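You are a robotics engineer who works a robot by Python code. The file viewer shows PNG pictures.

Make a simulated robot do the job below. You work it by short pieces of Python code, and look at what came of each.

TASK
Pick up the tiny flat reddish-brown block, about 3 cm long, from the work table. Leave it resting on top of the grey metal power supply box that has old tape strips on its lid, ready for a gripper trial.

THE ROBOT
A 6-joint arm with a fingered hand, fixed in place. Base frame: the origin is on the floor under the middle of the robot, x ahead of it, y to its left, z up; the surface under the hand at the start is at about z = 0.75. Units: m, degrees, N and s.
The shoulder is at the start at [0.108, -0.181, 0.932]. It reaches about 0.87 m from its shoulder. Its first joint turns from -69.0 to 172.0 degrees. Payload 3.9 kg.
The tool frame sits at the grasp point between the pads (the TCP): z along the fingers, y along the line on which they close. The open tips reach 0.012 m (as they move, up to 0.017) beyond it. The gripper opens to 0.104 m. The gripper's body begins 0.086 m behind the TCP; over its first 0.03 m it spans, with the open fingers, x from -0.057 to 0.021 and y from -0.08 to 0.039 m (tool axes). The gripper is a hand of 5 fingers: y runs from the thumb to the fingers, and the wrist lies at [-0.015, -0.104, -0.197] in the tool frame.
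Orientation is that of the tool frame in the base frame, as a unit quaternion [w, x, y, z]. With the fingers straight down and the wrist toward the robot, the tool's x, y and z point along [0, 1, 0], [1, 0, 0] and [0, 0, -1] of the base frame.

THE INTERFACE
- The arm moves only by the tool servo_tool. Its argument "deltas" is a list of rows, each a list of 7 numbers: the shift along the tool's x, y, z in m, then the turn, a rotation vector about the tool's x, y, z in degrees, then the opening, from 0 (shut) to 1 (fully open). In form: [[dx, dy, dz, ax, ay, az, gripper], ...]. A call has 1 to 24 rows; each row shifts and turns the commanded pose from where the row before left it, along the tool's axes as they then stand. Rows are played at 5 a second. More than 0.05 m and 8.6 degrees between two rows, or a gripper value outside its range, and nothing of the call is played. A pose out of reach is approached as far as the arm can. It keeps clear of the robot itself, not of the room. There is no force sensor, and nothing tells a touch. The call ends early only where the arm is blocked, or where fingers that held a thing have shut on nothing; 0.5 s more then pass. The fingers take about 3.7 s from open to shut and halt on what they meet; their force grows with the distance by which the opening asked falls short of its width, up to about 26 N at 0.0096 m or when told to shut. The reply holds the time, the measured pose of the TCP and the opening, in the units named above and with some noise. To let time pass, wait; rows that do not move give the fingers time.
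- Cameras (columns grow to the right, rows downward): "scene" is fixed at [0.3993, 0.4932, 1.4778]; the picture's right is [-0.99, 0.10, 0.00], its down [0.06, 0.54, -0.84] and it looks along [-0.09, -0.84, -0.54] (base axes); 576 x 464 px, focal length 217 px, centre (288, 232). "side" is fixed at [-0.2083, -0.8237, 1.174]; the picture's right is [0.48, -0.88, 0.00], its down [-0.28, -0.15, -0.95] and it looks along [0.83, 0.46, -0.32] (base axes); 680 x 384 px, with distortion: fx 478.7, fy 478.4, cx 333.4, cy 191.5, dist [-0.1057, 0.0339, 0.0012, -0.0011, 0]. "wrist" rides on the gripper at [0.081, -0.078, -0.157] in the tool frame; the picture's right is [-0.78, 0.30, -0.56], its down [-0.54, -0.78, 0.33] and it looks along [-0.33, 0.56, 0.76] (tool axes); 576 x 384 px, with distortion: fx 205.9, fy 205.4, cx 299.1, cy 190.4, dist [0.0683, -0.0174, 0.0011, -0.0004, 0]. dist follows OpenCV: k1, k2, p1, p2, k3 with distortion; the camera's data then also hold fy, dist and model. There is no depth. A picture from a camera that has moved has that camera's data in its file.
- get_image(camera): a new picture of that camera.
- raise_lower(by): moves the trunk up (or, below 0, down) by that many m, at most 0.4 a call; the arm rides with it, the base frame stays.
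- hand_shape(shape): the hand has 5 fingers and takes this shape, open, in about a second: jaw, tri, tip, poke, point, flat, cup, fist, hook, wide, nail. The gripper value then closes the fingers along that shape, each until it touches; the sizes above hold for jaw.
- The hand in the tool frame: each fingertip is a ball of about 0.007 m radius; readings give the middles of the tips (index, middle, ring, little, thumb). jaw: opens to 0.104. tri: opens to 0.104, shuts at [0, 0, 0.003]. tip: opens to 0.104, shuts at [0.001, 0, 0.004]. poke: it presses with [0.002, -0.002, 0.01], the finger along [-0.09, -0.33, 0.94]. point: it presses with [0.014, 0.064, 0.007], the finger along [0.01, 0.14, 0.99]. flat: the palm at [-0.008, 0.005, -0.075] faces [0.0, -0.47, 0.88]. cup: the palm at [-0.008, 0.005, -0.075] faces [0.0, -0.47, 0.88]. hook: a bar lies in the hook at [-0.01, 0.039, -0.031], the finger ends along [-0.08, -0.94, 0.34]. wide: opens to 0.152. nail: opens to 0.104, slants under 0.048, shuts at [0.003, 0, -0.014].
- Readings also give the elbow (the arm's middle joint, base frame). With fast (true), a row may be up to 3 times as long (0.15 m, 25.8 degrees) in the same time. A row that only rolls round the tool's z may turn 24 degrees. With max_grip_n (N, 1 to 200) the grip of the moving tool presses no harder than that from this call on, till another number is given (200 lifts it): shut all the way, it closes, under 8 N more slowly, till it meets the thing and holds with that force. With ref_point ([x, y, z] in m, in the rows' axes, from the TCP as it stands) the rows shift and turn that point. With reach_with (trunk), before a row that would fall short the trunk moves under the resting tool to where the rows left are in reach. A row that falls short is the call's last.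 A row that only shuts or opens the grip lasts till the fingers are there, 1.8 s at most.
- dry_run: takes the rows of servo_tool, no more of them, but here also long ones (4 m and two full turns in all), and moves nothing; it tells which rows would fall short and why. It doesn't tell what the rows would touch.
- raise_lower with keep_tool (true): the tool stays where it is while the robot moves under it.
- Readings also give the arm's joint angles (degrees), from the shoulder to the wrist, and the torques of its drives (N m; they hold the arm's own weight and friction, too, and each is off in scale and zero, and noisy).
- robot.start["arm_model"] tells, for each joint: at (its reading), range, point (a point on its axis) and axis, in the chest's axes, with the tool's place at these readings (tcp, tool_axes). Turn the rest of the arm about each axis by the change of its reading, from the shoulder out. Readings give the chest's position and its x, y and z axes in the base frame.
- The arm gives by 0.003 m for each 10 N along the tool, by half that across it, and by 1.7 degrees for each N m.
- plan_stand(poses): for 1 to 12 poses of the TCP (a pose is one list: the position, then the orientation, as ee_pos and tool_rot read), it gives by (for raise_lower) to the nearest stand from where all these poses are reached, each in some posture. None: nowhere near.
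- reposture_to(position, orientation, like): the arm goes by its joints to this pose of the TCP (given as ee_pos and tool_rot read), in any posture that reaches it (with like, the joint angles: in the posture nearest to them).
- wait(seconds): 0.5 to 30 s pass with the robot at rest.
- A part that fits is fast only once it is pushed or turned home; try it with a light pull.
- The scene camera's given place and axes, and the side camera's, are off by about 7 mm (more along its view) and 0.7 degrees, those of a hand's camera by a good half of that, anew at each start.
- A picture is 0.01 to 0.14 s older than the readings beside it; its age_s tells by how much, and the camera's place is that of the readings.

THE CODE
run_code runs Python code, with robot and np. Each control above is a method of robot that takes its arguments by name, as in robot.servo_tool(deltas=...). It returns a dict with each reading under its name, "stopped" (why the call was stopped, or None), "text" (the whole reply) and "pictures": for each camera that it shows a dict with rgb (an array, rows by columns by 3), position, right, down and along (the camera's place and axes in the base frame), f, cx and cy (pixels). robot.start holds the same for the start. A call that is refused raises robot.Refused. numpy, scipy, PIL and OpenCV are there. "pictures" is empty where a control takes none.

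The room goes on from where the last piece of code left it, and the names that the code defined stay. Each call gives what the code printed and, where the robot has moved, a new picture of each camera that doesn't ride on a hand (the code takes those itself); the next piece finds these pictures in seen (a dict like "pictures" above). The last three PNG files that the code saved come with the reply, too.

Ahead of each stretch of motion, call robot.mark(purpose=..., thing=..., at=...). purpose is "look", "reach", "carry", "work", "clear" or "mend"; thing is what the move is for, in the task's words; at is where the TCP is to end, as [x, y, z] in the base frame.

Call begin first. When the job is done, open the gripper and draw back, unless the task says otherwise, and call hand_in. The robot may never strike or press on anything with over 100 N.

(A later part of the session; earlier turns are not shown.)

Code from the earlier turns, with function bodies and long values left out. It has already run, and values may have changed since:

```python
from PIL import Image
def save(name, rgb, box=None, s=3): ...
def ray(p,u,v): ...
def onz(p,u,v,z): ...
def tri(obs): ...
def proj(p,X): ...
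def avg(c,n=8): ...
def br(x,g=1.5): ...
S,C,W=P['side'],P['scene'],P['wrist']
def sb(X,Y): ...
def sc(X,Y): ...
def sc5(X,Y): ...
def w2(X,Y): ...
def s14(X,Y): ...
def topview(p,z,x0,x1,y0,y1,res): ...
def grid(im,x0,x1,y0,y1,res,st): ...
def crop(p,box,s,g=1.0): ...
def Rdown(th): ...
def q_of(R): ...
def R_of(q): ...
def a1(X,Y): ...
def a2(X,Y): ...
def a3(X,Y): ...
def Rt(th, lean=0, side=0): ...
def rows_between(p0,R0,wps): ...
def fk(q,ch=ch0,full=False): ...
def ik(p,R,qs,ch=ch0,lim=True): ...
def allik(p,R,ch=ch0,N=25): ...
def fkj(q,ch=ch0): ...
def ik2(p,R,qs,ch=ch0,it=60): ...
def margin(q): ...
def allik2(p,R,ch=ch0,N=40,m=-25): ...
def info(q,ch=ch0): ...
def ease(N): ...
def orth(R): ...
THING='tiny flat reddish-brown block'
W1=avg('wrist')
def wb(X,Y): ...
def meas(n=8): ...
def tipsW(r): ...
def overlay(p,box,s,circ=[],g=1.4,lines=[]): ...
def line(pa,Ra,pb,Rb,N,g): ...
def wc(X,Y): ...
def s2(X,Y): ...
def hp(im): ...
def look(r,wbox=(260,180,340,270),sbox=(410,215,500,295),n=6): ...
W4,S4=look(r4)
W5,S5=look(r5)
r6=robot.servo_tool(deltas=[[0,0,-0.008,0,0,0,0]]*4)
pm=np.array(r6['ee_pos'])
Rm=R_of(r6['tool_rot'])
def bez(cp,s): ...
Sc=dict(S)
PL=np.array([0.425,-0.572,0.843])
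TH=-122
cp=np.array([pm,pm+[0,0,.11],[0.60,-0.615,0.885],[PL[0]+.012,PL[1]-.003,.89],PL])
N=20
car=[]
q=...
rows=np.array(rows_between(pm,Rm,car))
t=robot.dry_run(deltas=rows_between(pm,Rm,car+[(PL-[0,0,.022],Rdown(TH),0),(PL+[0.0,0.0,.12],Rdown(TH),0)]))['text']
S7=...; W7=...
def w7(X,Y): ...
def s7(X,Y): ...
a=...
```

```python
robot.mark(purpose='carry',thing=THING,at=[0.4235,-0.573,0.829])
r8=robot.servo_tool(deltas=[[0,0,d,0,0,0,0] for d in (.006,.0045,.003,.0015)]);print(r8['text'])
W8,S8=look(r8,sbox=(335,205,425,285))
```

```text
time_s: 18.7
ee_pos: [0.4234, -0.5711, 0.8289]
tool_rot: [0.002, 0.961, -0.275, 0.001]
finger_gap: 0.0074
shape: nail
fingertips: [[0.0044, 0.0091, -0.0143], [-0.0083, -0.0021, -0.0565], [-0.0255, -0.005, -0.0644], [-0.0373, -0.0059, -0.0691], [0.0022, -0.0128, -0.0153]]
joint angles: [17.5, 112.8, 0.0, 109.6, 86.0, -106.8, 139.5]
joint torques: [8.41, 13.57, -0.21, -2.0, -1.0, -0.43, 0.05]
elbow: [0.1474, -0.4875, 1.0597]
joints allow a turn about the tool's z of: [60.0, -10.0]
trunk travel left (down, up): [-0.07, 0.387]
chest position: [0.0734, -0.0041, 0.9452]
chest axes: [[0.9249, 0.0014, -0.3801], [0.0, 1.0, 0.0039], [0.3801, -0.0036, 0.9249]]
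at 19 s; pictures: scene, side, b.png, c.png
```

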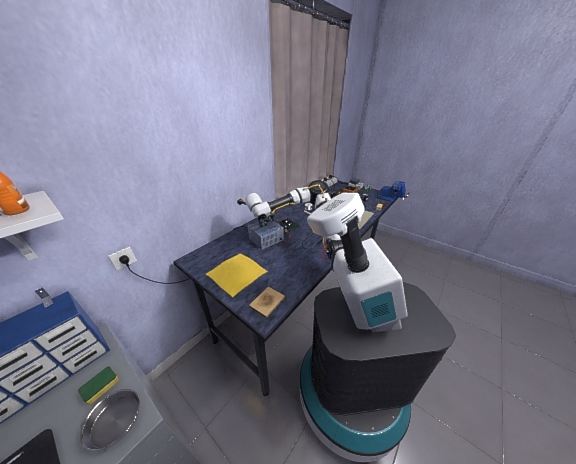

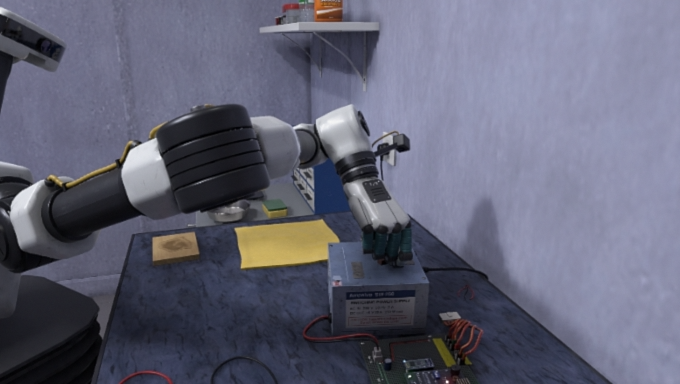

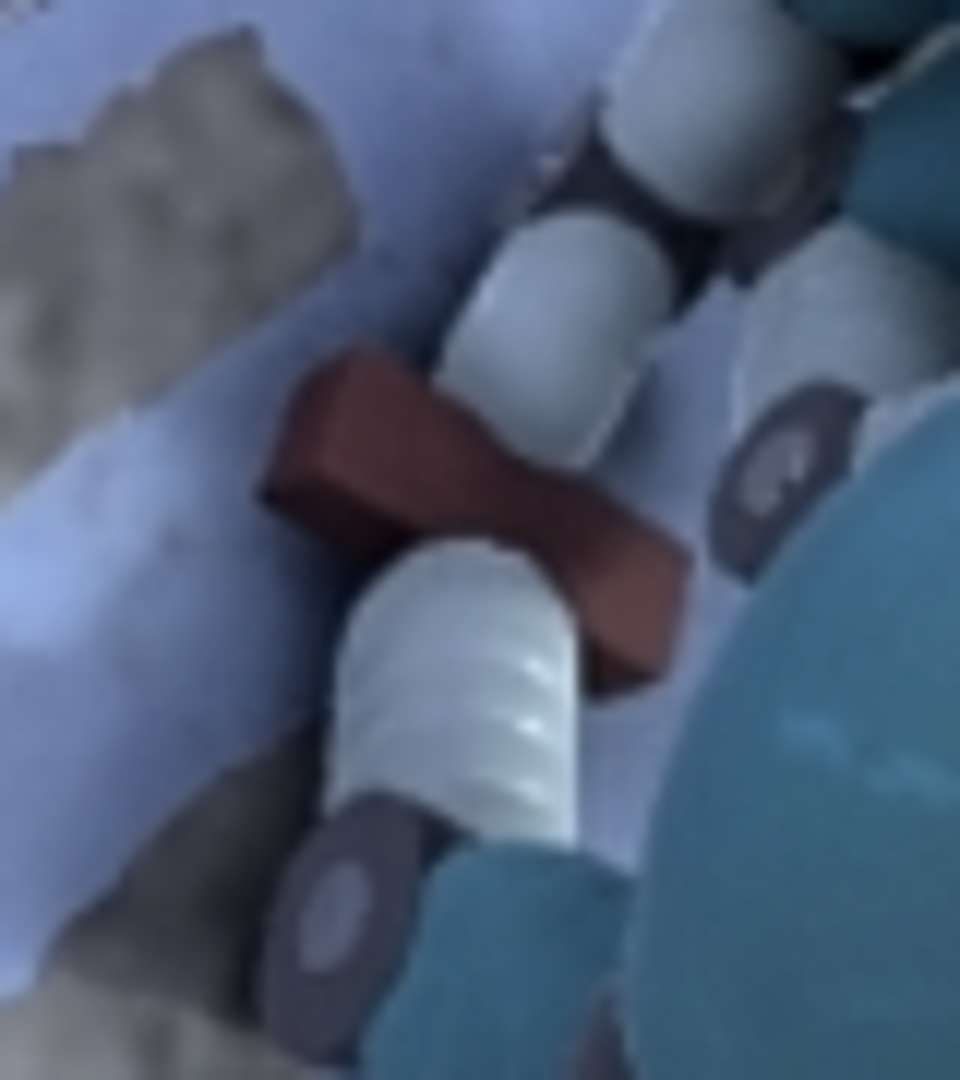

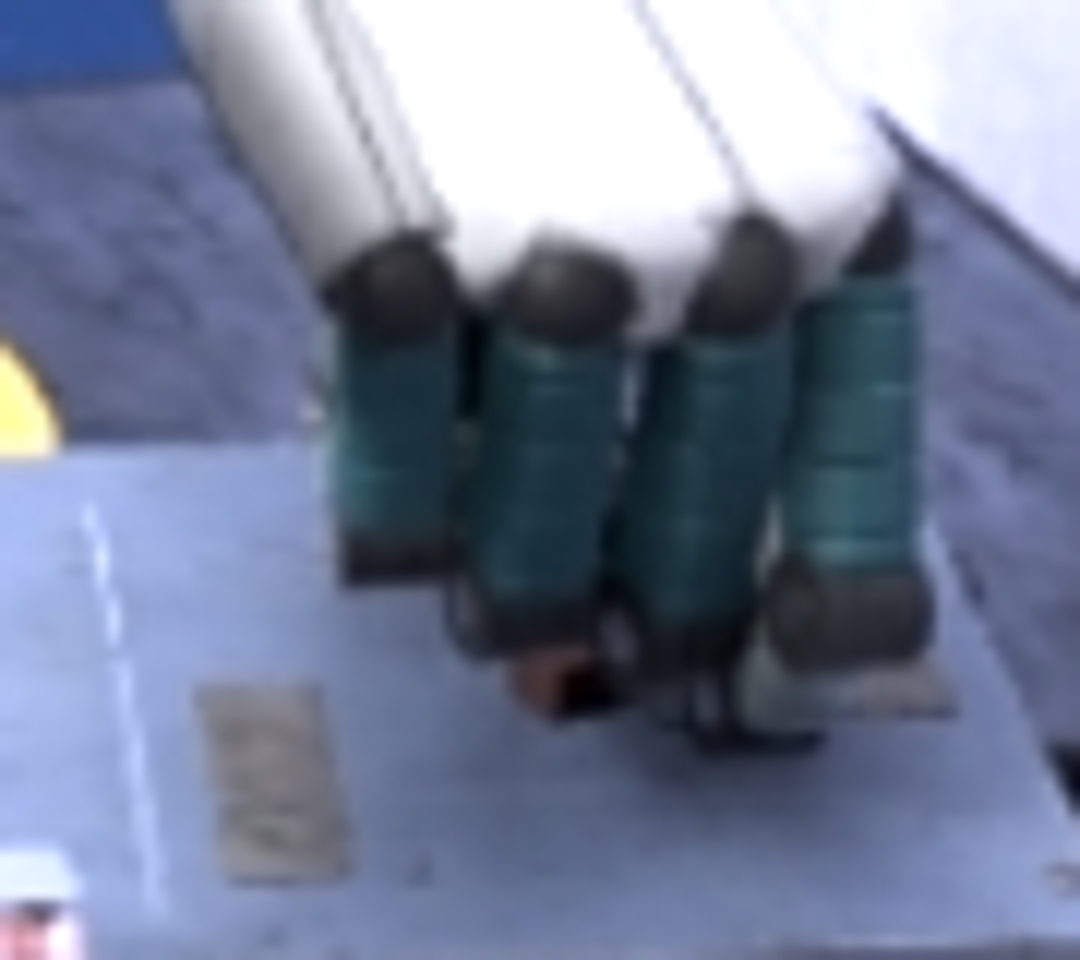

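```python
def w8(X,Y): return (W8,260+X/12,180+Y/12)
def s8(X,Y): return (S8,335+X/12,205+Y/12)
for a,b in [(w8(255,25),s8(955,714)),(w8(360,238),s8(812,714)),(w8(600,702),s8(552,722))]:
    print(*tri([a,b]))
```

```text
[ 0.4357 -0.614   0.8321] [0.0021, 0.0021]
[ 0.4282 -0.597   0.8311] [0.002, 0.002]
[ 0.4127 -0.5633  0.8291] [0.0016, 0.0016]
at 19 s; pictures: none, as the robot has not moved
```

```python
robot.mark(purpose='clear',thing=THING,at=[0.4234,-0.571,0.96])
rows=[[0,0,0,0,0,0,0.25]]+[[0,0,-d,0,0,0,g] for d,g in [(.005,.25),(.009,.25),(.013,.3),(.016,.4),(.018,.5),(.018,.6),(.017,.7),(.014,.8),(.011,.9),(.007,1),(.003,1)]]
t=robot.dry_run(deltas=rows)['text'];print(t)
if t.startswith('every row'):
    r9=robot.servo_tool(deltas=rows);print(r9['text'])
    W9,S9=look(r9,wbox=(215,200,295,290),sbox=(335,215,425,295))
    save('a.png',br(W9['rgb'],1.2),None,2)
```

```text
every row is in reach
fingertips at the last pose, as now bent (base frame): [[0.423, -0.583, 0.973], [0.418, -0.565, 1.016], [0.406, -0.555, 1.023], [0.396, -0.548, 1.028], [0.433, -0.563, 0.974]]
time_s: 22.8
ee_pos: [0.4256, -0.5733, 0.9597]
tool_rot: [0.0, 0.961, -0.275, 0.0]
finger_gap: 0.092
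shape: nail
fingertips: [[-0.0008, 0.0583, 0.002], [-0.0102, -0.0039, -0.0472], [-0.0251, -0.007, -0.0545], [-0.0359, -0.0079, -0.0616], [-0.0001, -0.06, 0.0005]]
joint angles: [18.9, 132.5, 0.0, 97.3, 102.2, -104.1, 125.8]
joint torques: [8.16, 13.67, -0.03, -4.51, -1.22, -0.33, 0.03]
elbow: [0.1535, -0.4242, 1.1548]
joints allow a turn about the tool's z of: [40.0, -50.0]
trunk travel left (down, up): [-0.07, 0.387]
chest position: [0.0737, -0.0041, 0.9451]
chest axes: [[0.9248, 0.0015, -0.3805], [0.0, 1.0, 0.0039], [0.3805, -0.0036, 0.9248]]
at 29 s; pictures: scene, side, b.png, c.png, a.png
```

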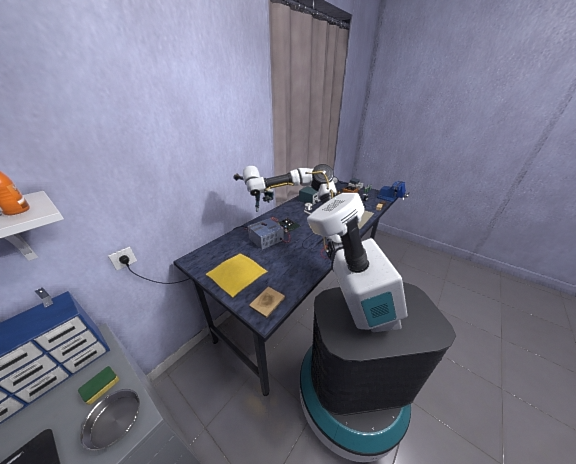

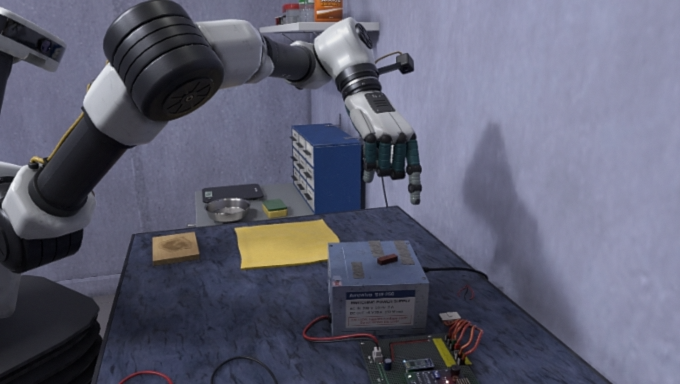

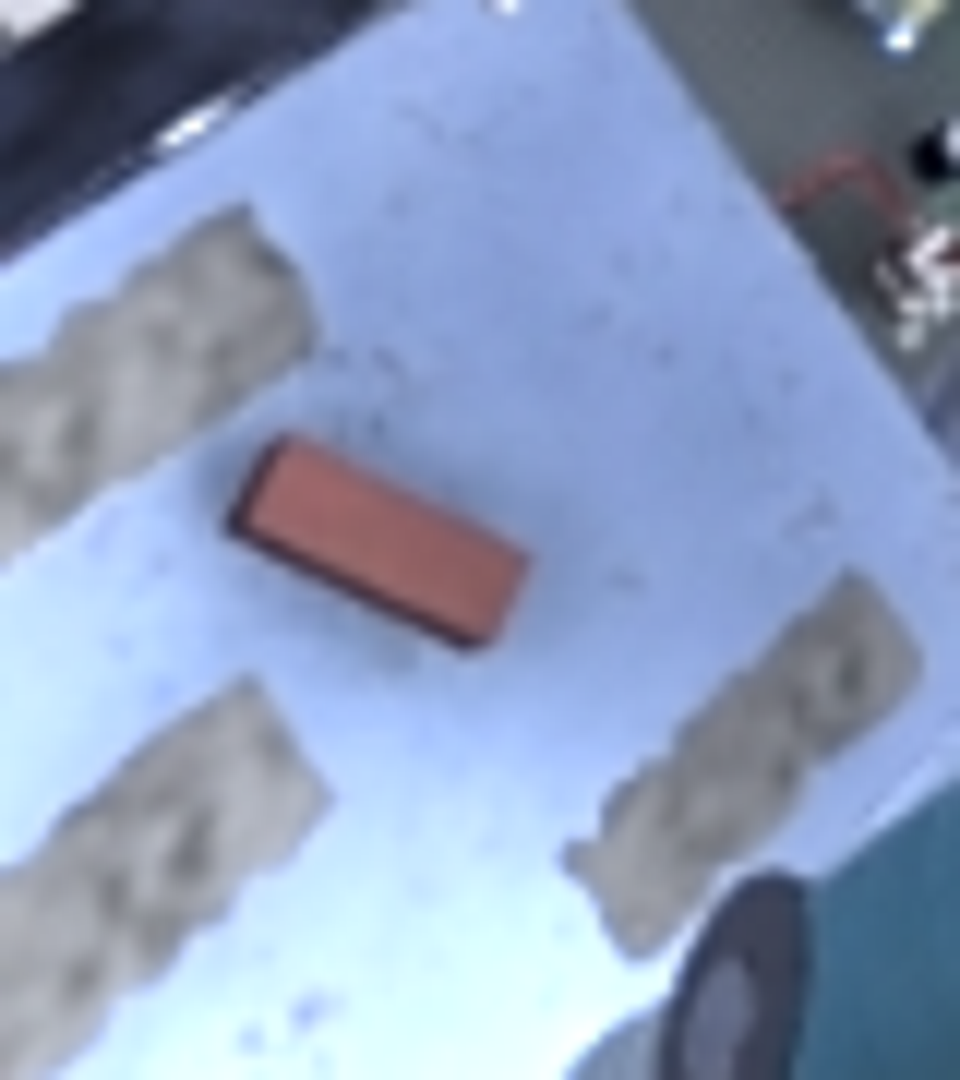

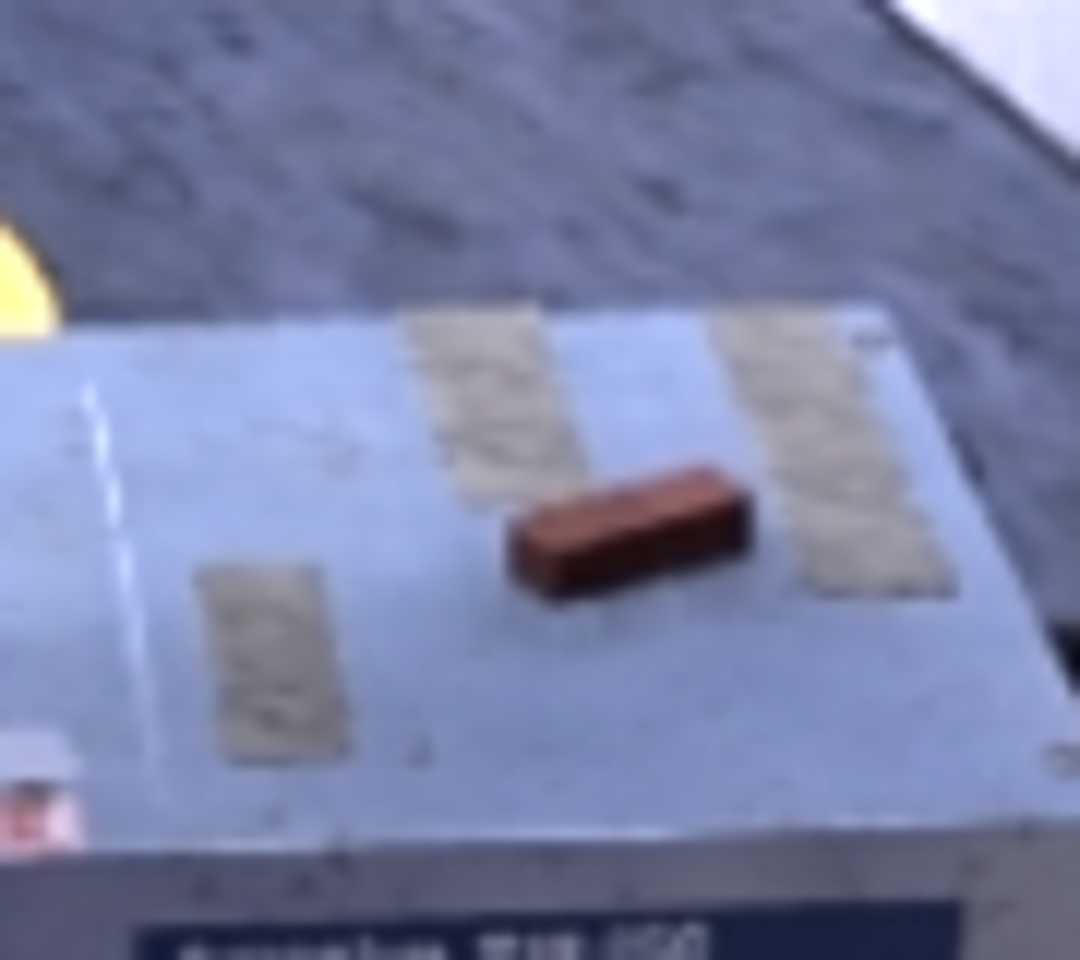

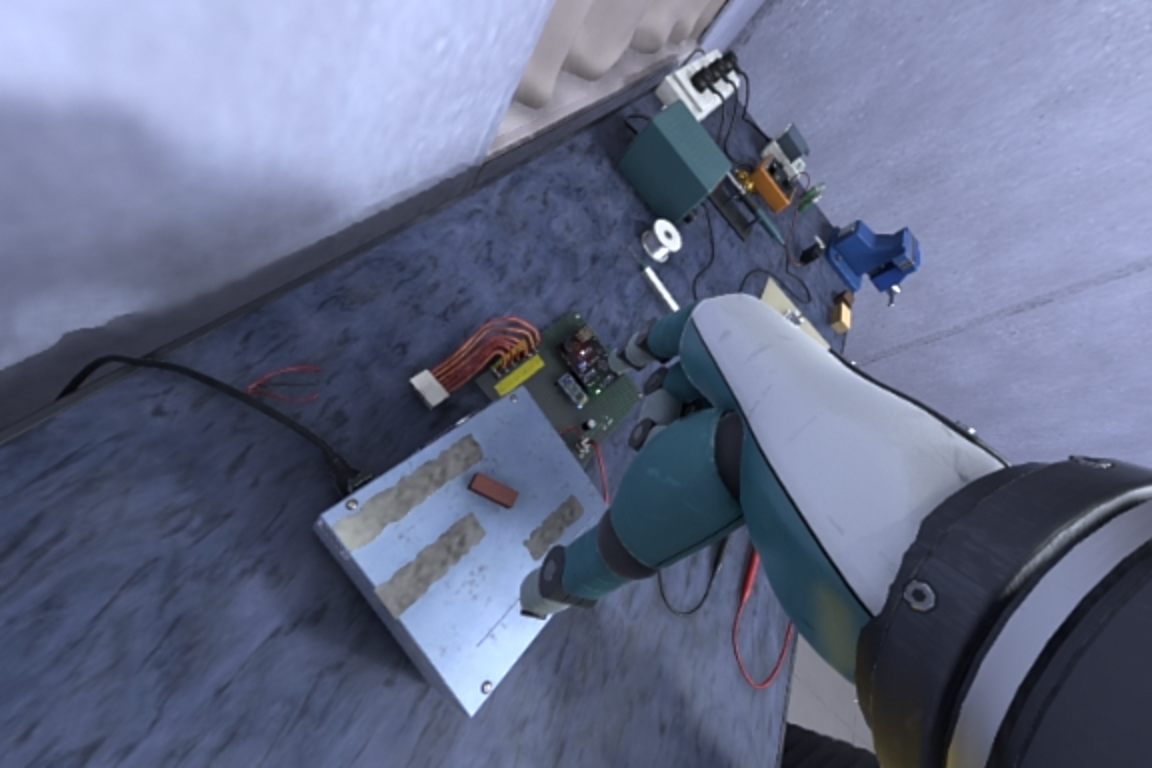

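Request:
hand_in()

```text
Handed in.
```

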